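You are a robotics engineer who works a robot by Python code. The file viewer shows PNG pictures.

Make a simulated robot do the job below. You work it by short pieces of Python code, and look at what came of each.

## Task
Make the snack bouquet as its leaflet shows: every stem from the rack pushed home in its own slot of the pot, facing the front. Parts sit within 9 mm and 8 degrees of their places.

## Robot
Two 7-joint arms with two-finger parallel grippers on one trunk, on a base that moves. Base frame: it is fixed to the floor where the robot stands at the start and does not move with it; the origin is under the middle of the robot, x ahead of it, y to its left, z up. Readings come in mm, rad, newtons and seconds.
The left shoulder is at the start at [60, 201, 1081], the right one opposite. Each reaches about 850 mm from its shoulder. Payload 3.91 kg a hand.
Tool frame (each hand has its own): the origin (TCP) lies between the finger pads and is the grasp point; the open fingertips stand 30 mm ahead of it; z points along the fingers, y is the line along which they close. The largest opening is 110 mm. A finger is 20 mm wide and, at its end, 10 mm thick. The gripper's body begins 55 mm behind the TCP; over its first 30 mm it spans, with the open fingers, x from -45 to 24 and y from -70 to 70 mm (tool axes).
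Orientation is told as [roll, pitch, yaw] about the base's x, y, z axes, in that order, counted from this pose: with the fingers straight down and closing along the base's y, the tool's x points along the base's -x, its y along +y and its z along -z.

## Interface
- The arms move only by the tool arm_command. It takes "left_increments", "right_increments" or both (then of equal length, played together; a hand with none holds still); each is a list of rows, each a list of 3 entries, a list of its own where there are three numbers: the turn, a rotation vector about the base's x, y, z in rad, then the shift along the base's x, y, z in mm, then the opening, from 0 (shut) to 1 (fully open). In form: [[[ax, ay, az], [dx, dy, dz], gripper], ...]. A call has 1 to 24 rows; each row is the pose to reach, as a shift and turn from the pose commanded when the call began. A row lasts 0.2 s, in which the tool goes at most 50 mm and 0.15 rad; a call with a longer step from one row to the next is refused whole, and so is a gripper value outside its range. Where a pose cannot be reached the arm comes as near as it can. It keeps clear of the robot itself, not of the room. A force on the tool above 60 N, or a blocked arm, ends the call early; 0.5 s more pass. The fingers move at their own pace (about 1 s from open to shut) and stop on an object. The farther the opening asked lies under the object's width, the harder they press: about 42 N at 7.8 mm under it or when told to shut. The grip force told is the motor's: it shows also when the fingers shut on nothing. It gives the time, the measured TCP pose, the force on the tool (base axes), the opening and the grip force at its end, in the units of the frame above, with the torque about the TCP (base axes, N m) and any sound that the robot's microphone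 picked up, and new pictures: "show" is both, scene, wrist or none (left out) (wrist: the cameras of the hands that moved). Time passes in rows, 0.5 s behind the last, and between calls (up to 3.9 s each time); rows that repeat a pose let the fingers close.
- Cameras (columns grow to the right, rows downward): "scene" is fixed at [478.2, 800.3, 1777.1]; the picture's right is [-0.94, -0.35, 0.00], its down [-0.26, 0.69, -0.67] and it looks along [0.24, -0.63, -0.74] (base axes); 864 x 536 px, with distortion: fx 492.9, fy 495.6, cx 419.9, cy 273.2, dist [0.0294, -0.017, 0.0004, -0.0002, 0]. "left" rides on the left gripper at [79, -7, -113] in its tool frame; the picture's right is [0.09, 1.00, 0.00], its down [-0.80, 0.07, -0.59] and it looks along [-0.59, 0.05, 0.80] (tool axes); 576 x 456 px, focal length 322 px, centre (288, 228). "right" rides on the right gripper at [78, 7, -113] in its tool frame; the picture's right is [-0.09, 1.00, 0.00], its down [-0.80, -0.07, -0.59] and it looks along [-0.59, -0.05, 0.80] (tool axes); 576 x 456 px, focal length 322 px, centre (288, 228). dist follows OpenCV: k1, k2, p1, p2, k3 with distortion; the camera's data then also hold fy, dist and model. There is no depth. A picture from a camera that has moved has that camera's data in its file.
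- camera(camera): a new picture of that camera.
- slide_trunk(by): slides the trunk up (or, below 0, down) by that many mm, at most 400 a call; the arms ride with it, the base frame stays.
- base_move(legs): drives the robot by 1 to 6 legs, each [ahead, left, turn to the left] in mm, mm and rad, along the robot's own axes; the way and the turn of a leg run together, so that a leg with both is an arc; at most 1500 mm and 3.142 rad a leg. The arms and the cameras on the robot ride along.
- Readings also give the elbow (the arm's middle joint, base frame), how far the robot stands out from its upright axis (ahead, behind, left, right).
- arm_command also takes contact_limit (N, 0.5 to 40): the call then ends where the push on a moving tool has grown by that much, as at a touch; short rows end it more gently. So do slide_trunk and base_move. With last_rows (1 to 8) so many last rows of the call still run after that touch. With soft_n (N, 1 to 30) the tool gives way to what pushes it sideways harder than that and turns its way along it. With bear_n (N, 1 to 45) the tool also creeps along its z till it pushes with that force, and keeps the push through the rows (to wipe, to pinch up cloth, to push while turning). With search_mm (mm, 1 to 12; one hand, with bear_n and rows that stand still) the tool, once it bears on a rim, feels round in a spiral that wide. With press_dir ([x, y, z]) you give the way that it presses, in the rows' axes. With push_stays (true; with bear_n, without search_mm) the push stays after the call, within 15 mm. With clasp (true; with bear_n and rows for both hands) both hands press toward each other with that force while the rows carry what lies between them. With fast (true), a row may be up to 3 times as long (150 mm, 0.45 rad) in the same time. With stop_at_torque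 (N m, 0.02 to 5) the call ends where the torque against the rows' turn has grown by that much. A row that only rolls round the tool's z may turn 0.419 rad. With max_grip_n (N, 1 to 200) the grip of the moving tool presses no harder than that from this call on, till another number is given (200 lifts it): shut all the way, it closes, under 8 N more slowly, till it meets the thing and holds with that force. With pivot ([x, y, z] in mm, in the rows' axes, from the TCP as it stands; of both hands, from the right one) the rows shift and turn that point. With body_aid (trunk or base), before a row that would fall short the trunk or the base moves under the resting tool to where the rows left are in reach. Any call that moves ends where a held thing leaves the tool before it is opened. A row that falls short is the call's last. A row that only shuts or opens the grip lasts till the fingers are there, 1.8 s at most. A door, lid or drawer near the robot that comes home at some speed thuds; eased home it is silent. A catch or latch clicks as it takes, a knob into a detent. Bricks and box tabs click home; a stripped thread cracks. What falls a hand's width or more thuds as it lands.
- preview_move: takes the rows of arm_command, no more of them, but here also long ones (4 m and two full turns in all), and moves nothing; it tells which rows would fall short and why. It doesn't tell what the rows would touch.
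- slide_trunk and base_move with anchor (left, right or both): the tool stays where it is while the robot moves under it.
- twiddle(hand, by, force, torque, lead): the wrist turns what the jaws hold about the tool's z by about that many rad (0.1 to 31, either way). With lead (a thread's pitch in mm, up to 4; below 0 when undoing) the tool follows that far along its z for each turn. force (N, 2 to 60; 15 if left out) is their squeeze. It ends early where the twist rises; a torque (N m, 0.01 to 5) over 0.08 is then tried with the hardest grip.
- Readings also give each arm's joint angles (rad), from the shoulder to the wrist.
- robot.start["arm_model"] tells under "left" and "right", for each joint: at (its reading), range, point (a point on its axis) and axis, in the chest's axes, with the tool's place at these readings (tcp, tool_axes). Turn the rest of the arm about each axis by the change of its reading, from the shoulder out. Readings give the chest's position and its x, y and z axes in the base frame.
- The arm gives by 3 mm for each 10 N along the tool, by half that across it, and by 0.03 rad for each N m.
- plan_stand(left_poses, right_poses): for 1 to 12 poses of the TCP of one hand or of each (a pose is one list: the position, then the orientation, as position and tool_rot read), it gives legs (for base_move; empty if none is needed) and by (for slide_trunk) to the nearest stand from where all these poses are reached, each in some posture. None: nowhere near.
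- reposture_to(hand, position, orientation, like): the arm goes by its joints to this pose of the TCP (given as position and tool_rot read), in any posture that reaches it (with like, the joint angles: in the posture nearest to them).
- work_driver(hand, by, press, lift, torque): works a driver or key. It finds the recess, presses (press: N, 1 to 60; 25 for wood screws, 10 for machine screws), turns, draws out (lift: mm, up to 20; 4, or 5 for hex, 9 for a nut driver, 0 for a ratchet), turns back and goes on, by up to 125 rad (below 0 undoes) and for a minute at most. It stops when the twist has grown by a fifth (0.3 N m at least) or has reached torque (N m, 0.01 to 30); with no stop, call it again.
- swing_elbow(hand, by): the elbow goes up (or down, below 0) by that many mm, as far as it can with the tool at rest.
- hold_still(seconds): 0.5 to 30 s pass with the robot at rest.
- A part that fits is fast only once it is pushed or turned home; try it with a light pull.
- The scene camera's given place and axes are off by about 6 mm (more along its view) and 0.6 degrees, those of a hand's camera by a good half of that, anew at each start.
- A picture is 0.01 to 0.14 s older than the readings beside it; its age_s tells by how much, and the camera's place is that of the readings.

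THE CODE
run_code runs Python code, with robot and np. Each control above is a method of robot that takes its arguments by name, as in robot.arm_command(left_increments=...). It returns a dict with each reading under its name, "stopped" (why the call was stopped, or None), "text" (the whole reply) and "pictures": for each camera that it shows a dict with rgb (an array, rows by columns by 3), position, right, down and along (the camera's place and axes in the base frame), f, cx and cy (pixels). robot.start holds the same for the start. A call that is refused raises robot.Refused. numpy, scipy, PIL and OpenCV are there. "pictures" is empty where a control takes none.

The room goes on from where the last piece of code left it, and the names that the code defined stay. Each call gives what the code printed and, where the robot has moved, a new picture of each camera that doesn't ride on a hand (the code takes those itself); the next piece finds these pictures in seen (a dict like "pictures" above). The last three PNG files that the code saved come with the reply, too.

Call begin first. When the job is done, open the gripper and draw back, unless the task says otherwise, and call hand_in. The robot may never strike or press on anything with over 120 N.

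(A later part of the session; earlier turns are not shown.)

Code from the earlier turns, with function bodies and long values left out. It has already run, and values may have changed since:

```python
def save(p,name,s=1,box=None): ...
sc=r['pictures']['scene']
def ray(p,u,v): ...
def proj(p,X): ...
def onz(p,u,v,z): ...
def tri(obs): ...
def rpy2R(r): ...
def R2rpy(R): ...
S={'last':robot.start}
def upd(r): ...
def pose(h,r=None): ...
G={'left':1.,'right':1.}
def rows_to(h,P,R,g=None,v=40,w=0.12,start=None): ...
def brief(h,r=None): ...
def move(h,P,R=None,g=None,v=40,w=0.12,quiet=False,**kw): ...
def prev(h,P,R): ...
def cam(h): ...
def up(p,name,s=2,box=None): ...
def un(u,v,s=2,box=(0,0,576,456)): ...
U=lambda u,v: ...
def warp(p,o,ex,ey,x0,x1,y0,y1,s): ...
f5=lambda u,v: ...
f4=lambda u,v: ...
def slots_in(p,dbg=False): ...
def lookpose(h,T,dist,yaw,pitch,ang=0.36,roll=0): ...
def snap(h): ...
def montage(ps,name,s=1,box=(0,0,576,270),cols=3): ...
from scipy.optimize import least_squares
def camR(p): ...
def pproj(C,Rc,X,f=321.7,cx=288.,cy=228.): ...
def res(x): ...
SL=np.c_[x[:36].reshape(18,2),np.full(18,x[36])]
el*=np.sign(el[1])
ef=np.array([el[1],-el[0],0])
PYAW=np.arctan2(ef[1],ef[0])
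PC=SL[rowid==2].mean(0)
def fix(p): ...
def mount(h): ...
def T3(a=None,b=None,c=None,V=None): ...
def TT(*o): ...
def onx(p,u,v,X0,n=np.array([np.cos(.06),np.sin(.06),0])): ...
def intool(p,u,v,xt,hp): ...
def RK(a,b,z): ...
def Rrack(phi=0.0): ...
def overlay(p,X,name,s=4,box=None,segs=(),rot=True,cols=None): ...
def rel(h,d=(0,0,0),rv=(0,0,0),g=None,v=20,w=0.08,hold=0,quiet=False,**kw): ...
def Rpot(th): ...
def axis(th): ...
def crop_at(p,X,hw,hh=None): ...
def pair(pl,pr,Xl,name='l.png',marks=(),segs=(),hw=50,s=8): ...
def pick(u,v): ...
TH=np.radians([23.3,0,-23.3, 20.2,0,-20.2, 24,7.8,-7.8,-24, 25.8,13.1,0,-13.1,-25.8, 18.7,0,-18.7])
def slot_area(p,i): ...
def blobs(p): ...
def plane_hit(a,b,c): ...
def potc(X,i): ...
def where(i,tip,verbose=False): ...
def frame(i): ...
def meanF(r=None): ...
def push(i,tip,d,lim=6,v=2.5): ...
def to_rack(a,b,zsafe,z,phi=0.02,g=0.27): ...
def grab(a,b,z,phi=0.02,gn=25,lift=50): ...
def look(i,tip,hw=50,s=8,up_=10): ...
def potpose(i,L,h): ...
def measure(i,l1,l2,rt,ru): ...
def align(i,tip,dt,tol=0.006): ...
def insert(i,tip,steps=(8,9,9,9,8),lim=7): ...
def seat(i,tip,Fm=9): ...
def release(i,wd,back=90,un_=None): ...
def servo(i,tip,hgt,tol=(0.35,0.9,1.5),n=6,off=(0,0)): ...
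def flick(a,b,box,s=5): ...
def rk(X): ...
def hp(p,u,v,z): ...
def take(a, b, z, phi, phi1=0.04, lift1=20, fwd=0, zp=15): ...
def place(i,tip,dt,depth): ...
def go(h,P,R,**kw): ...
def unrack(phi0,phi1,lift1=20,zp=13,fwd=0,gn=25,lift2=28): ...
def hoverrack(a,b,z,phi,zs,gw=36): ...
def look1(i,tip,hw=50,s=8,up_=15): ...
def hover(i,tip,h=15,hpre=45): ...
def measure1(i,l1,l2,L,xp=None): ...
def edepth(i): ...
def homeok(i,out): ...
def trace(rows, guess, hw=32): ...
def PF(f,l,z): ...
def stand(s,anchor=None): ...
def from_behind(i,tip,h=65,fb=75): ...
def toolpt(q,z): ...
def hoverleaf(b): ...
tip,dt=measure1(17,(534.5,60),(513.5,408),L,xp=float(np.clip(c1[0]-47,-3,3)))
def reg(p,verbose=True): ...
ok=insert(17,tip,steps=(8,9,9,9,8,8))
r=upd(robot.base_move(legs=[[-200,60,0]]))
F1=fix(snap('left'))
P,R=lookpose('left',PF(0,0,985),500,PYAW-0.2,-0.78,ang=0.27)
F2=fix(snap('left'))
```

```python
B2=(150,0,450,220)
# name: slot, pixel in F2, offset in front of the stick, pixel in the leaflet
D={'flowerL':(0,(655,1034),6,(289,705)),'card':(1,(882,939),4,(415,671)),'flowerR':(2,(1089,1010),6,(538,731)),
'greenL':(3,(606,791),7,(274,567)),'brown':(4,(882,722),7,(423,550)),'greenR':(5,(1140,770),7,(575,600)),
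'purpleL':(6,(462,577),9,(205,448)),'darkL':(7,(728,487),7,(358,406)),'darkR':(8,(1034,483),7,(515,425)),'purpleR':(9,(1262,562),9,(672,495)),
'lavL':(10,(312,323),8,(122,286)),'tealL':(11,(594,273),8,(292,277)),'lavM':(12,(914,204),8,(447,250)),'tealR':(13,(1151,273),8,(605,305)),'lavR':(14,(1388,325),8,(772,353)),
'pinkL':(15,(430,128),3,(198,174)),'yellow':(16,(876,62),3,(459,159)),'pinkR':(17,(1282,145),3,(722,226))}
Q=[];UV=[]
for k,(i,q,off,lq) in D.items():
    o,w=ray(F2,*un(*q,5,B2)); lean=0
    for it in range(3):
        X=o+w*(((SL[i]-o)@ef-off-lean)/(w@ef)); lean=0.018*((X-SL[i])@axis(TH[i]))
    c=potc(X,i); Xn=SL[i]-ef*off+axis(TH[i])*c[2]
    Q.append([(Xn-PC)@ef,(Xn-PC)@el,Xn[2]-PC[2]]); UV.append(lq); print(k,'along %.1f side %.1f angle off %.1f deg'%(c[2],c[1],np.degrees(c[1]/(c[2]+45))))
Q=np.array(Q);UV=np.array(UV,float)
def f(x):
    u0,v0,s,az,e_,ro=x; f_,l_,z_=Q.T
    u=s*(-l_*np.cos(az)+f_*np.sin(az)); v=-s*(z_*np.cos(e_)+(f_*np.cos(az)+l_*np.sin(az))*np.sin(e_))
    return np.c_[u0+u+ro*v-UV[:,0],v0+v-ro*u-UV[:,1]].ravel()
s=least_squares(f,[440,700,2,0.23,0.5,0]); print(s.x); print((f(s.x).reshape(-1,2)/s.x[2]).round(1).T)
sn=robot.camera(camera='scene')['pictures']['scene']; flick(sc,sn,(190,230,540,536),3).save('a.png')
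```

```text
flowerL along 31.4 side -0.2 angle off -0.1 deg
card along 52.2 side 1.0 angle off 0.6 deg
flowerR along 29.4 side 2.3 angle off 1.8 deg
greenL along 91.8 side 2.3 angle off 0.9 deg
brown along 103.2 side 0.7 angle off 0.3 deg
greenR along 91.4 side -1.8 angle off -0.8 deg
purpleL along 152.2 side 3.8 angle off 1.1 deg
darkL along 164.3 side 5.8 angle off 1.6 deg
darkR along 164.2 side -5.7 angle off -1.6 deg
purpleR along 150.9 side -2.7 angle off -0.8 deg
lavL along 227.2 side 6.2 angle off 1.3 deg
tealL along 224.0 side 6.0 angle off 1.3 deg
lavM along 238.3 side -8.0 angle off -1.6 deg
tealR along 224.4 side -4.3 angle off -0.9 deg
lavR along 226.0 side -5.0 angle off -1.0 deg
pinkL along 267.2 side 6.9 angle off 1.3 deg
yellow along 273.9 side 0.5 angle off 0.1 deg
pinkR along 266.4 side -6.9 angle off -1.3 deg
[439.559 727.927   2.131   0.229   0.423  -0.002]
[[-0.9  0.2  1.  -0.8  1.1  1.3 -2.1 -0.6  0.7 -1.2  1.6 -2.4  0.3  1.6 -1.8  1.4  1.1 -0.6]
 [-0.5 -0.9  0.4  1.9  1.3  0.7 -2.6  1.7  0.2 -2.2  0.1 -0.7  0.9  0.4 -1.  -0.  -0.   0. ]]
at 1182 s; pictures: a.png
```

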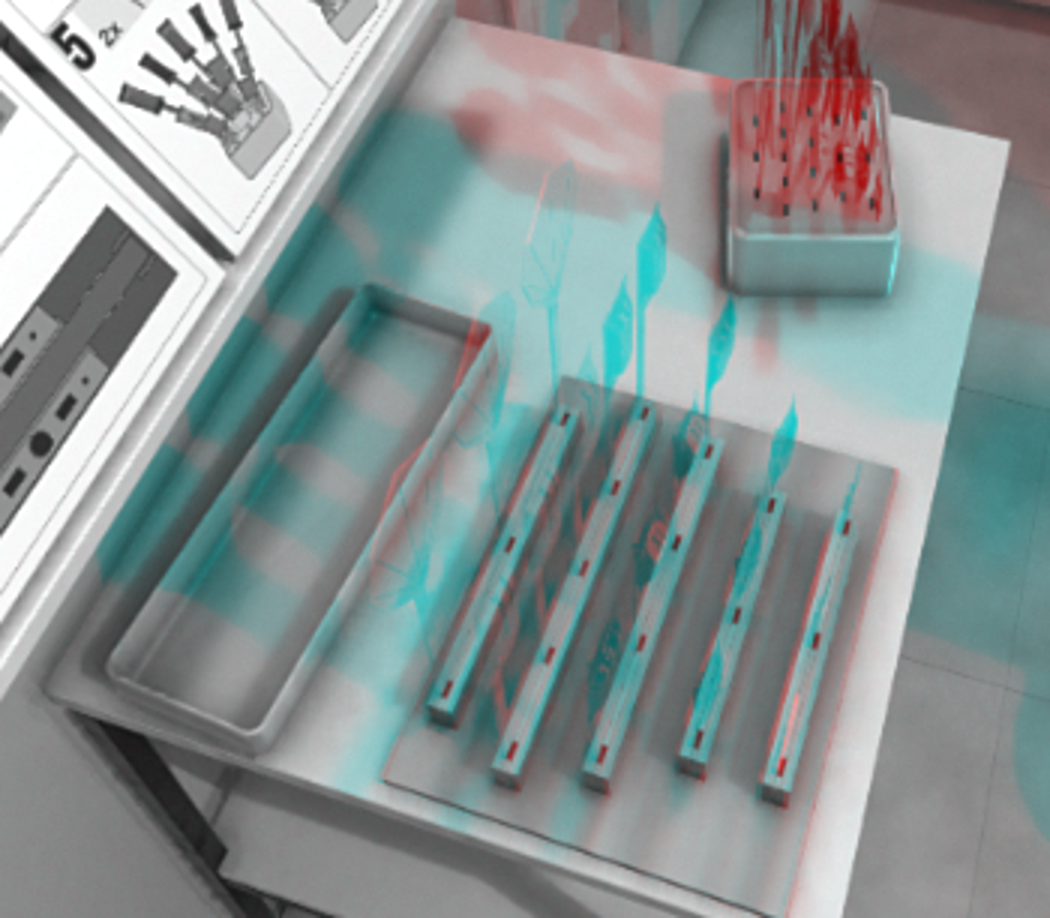

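```python
B1=(130,0,470,270)
for k,q1 in dict(lavM=(825,187),yellow=(806,74),pinkL=(427,116),pinkR=(1188,172),tealL=(544,235),tealR=(1050,269),darkL=(645,425),darkR=(923,445),brown=(773,645),card=(756,842)).items():
    i,q2,off,_=D[k]
    X,e=tri([(F1,*un(*q1,4,B1)),(F2,*un(*q2,5,B2))]); c=potc(X,i); print(k,(c+[off,0,0]).round(1),e)
```

```text
lavM [ -9.   -6.9 239.8] [0.0, 0.0]
yellow [ -8.7   1.4 274.6] [0.2, 0.2]
pinkL [ -6.5   6.9 267.5] [0.3, 0.3]
pinkR [ -6.4  -5.8 266.1] [0.5, 0.5]
tealL [ -5.9   6.3 224.4] [0.4, 0.4]
tealR [ -4.1  -4.3 224.4] [0.0, 0.0]
darkL [ -3.6   6.1 164.4] [0.3, 0.3]
darkR [ -6.7  -4.1 165.9] [0.2, 0.2]
brown [  1.6  -0.2 101.2] [0.3, 0.3]
card [ 1.1  0.6 50.4] [0.1, 0.1]
at 1182 s; pictures: none, as the robot has not moved
```

```python
Rn=rpy2R([0,-1.35,PYAW])
Pn=PF(-11,0,857.2+229)
go('left',Pn-Rn[:,2]*170+[0,0,30],Rn,g=68/110)
go('left',Pn-Rn[:,2]*60,Rn,v=20)
p=fix(snap('left'))
overlay(p,[PF(10,s_*20.5,857.2+238.5) for s_ in (-1,1)]+[PF(10,0,857.2+z_) for z_ in (238.5,200,138)]+[PF(23,0,857.2+z_) for z_ in (130,110)]+[PF(38,0,857.2+274)],'l.png',4,(120,20,460,270));
```

```text
at 1186 s; pictures: scene, l.png
```

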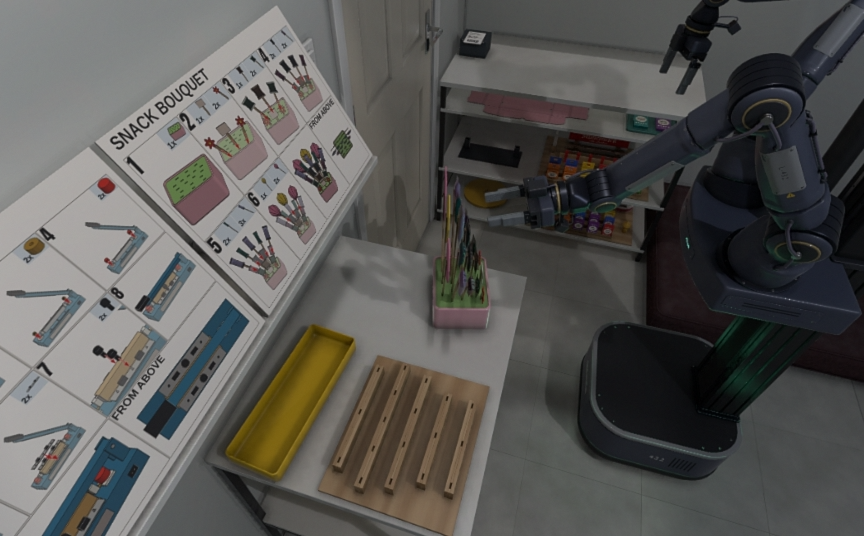

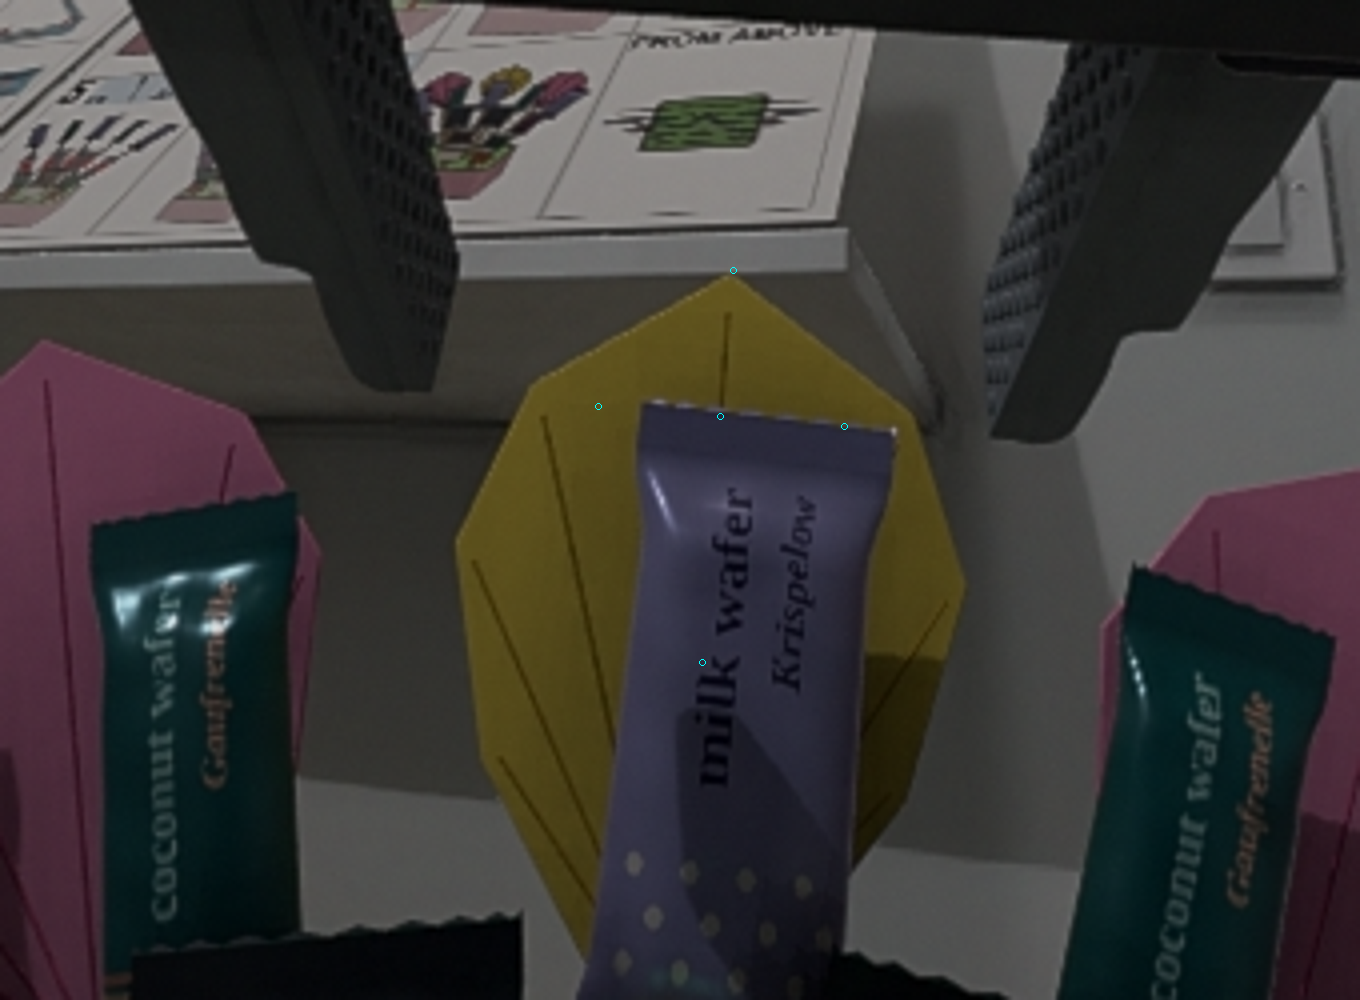

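```python
go('left',Pn-ef*2,Rn,v=8,contact_limit=2.5); brief('left')
rel('left',g=0,hold=10,max_grip_n=3)
p=fix(snap('left')); brief('left')
mk=[PF(9,s_*20.5,857.2+238.5) for s_ in (-1,1)]+[PF(9,0,857.2+z_) for z_ in (238.5,200)]+[PF(38,0,857.2+274)]
overlay(p,mk,'l.png',4,(120,20,460,270));
```

```text
left p [669.3, 16.6, 1086.9] rot [0.033, -1.35, 0.325] F [0.4, 0.7, -0.4] T [-0.03, -0.03, -0.01] w 67.7 gf 0.1 stop None t 1189.1
left p [669.4, 17.4, 1086.7] rot [0.009, -1.353, 0.347] F [0.1, 0.1, 0.5] T [-0.02, -0.03, -0.04] w 41.7 gf 4.2 stop None t 1195.6
    left_mean force: [0.12, -0.06, 0.15]
left p [669.4, 17.4, 1086.7] rot [0.009, -1.353, 0.347] F [0.0, 0.3, 0.0] T [-0.05, -0.05, 0.02] w 41.7 gf 4.5 stop None t 1196.1
at 1196 s; pictures: scene, l.png
```

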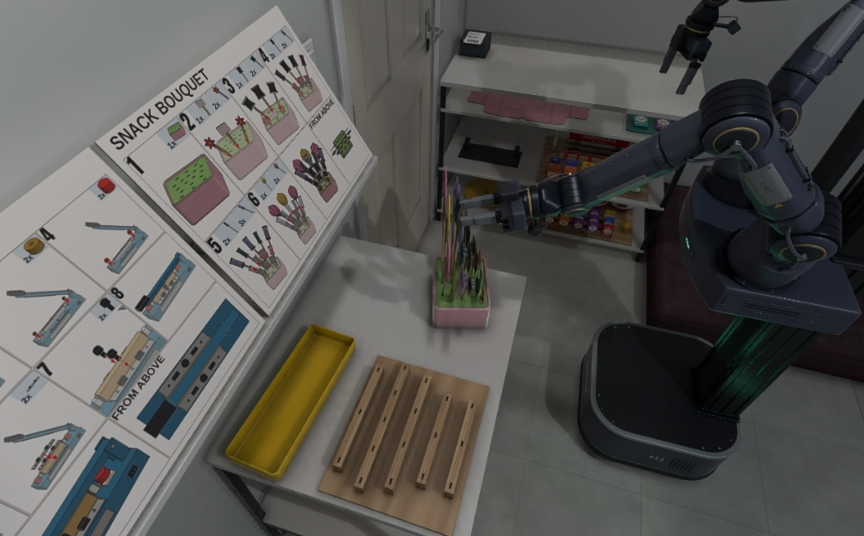

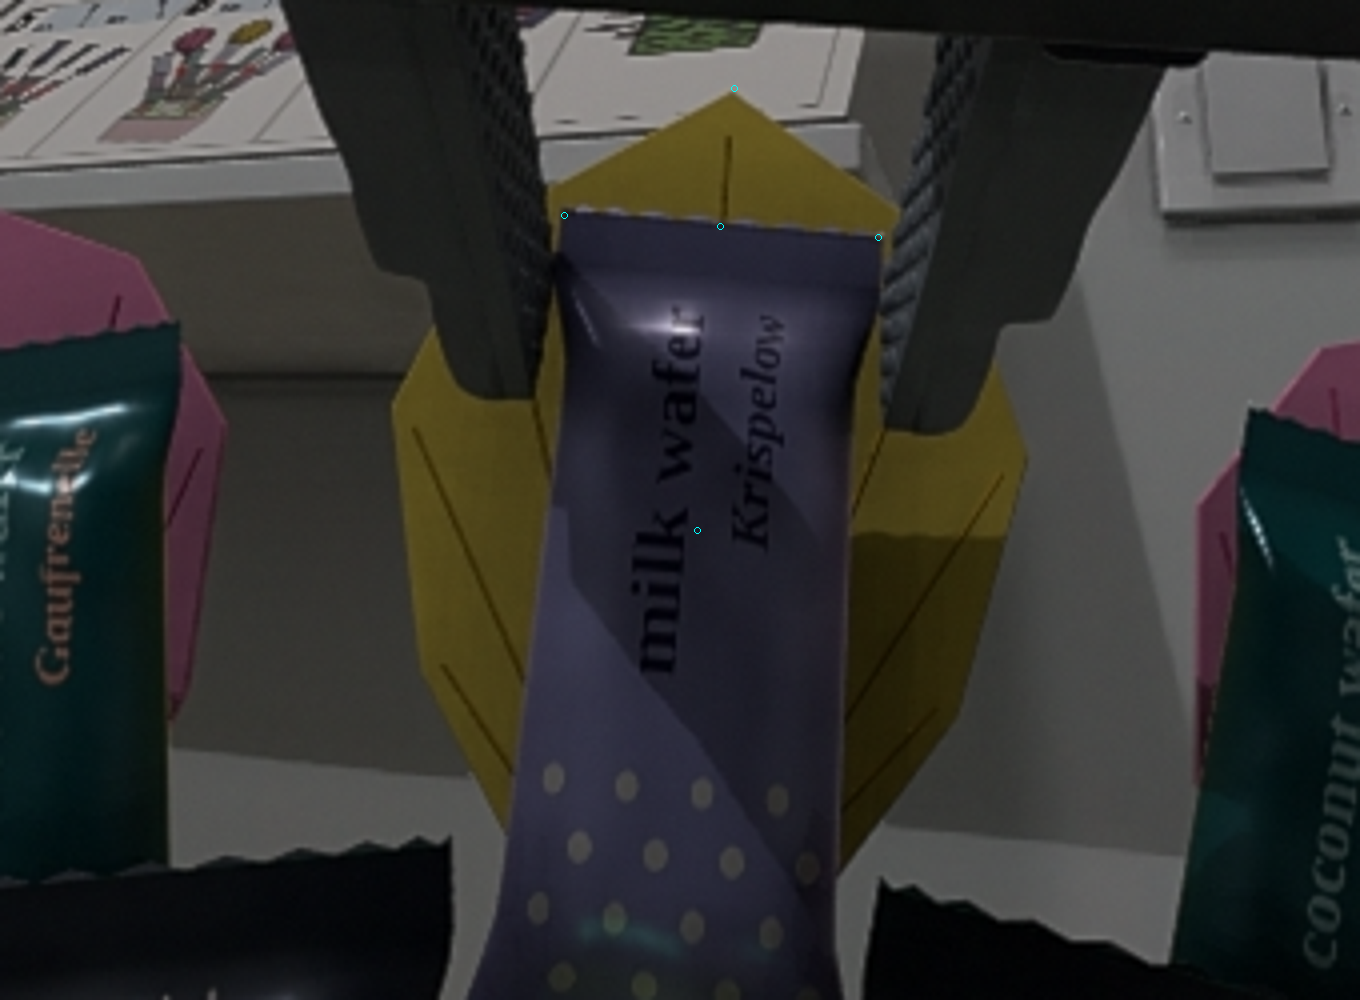

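```python
rel('left',g=66/110,hold=4)
rel('left',-Rn[:,2]*60,v=10,contact_limit=3)
upd(robot.hold_still(seconds=6))
p=fix(snap('left')); overlay(p,mk,'l.png',4,(120,20,460,270));
rel('left',-Rn[:,2]*80,v=25)
P,R=lookpose('left',PF(0,0,960),520,PYAW-0.15,-0.78,ang=0.3)
go('left',P,R,g=1.0)
upd(robot.hold_still(seconds=5))
F3=fix(snap('left')); overlay(F3,[],'l2.png',4,(130,0,470,250)); print(S['last']['text'])
```

```text
left p [670.1, 16.2, 1087.6] rot [0.015, -1.352, 0.345] F [-0.2, 0.3, -0.2] T [0.02, -0.01, -0.01] w 65.5 gf 0.1 stop None t 1197.9
    left_mean force: [0.1, 0.08, 0.0]
left p [615.7, -3.2, 1099.5] rot [0.013, -1.351, 0.345] F [-0.9, 0.1, 0.4] T [-0.03, -0.04, 0.0] w 65.5 gf 0.1 stop None t 1200.7
left p [542.5, -30.2, 1117.3] rot [0.011, -1.352, 0.347] F [-0.1, 0.0, 0.9] T [-0.01, 0.02, 0.01] w 65.5 gf 0.2 stop None t 1208.4
clock: 1215.5
left_position: [363.9, -40.2, 1180.5]
left_tool_rot: [0.002, -0.782, 0.207]
left_force: [-0.2, -0.4, -0.2]
left_mean force: [-0.18, 0.32, 0.43]
left_ft_torque: [0.03, 0.0, -0.01]
left_width: 109.9
left_finger_force: 0.1
left_joint angles: [-0.38, -0.342, -0.105, 2.34, -1.014, 0.656, 0.913]
left_elbow: [-56.7, 23.9, 1419.3]
right_position: [314.2, -652.7, 1148.6]
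right_tool_rot: [0.001, -0.101, 0.413]
right_force: [0.0, 0.2, -0.9]
right_mean force: [-0.06, -0.11, -0.59]
right_ft_torque: [0.0, -0.01, -0.02]
right_width: 110.1
right_finger_force: 0.1
right_joint angles: [-0.377, -0.415, -0.555, 2.086, -0.534, 1.299, -0.365]
right_elbow: [-9.3, -678.4, 1409.9]
trunk travel left (down, up): [-579.0, 11.0]
robot x, y, heading: [21.8, -318.9, 0.099]
stands out: [404.0, 287.0, 420.0, 434.0]
chest position: [20.2, -318.4, 1135.2]
chest axes: [[0.9949, 0.1013, -0.0003], [-0.1013, 0.9949, 0.0002], [0.0003, -0.0002, 1.0]]
at 1215 s; pictures: scene, l.png, l2.png
```

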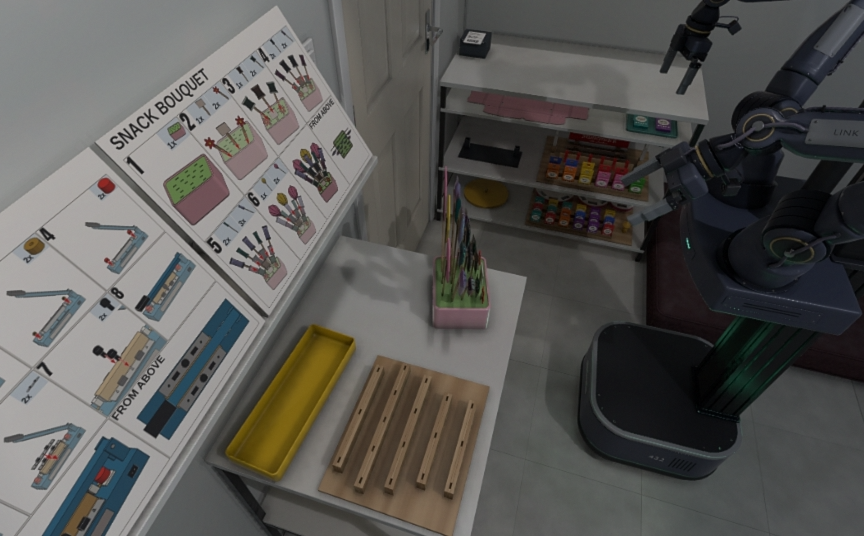

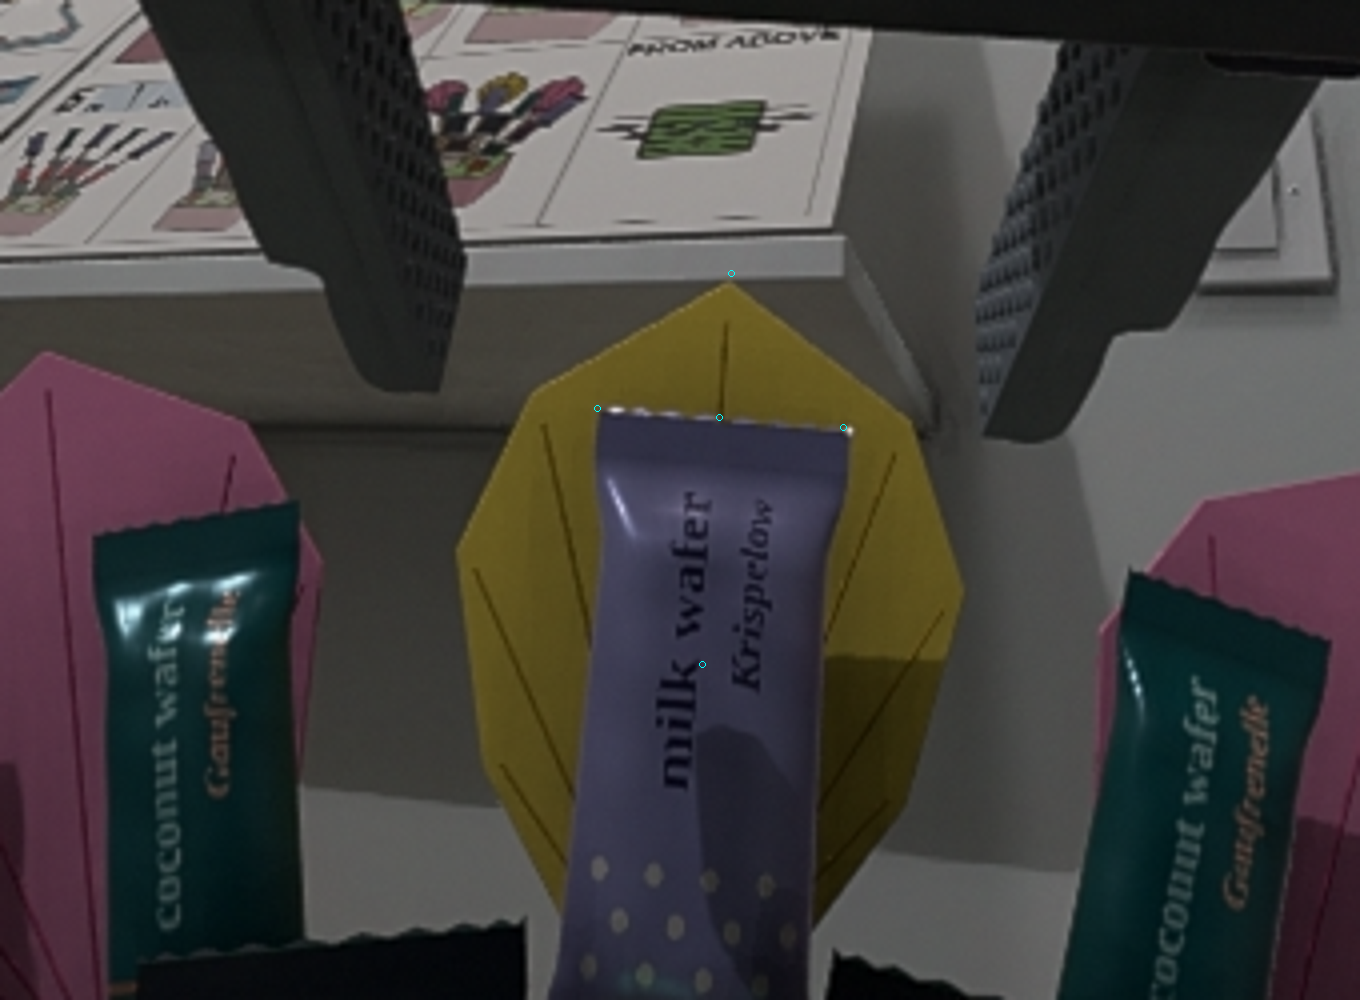

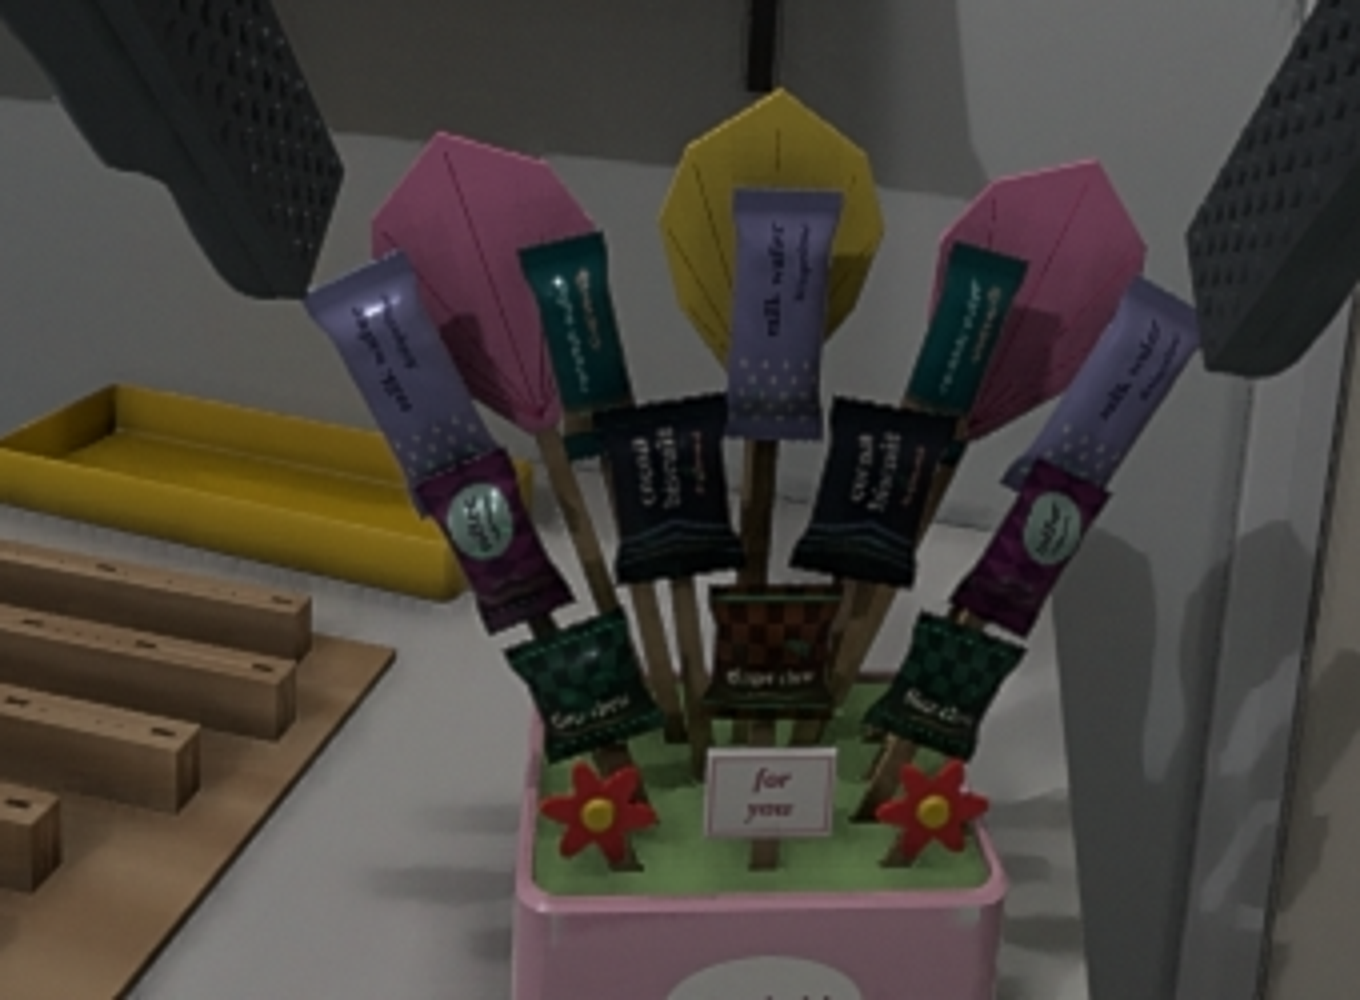

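Request:
hand_in()

```text
Handed in.
```

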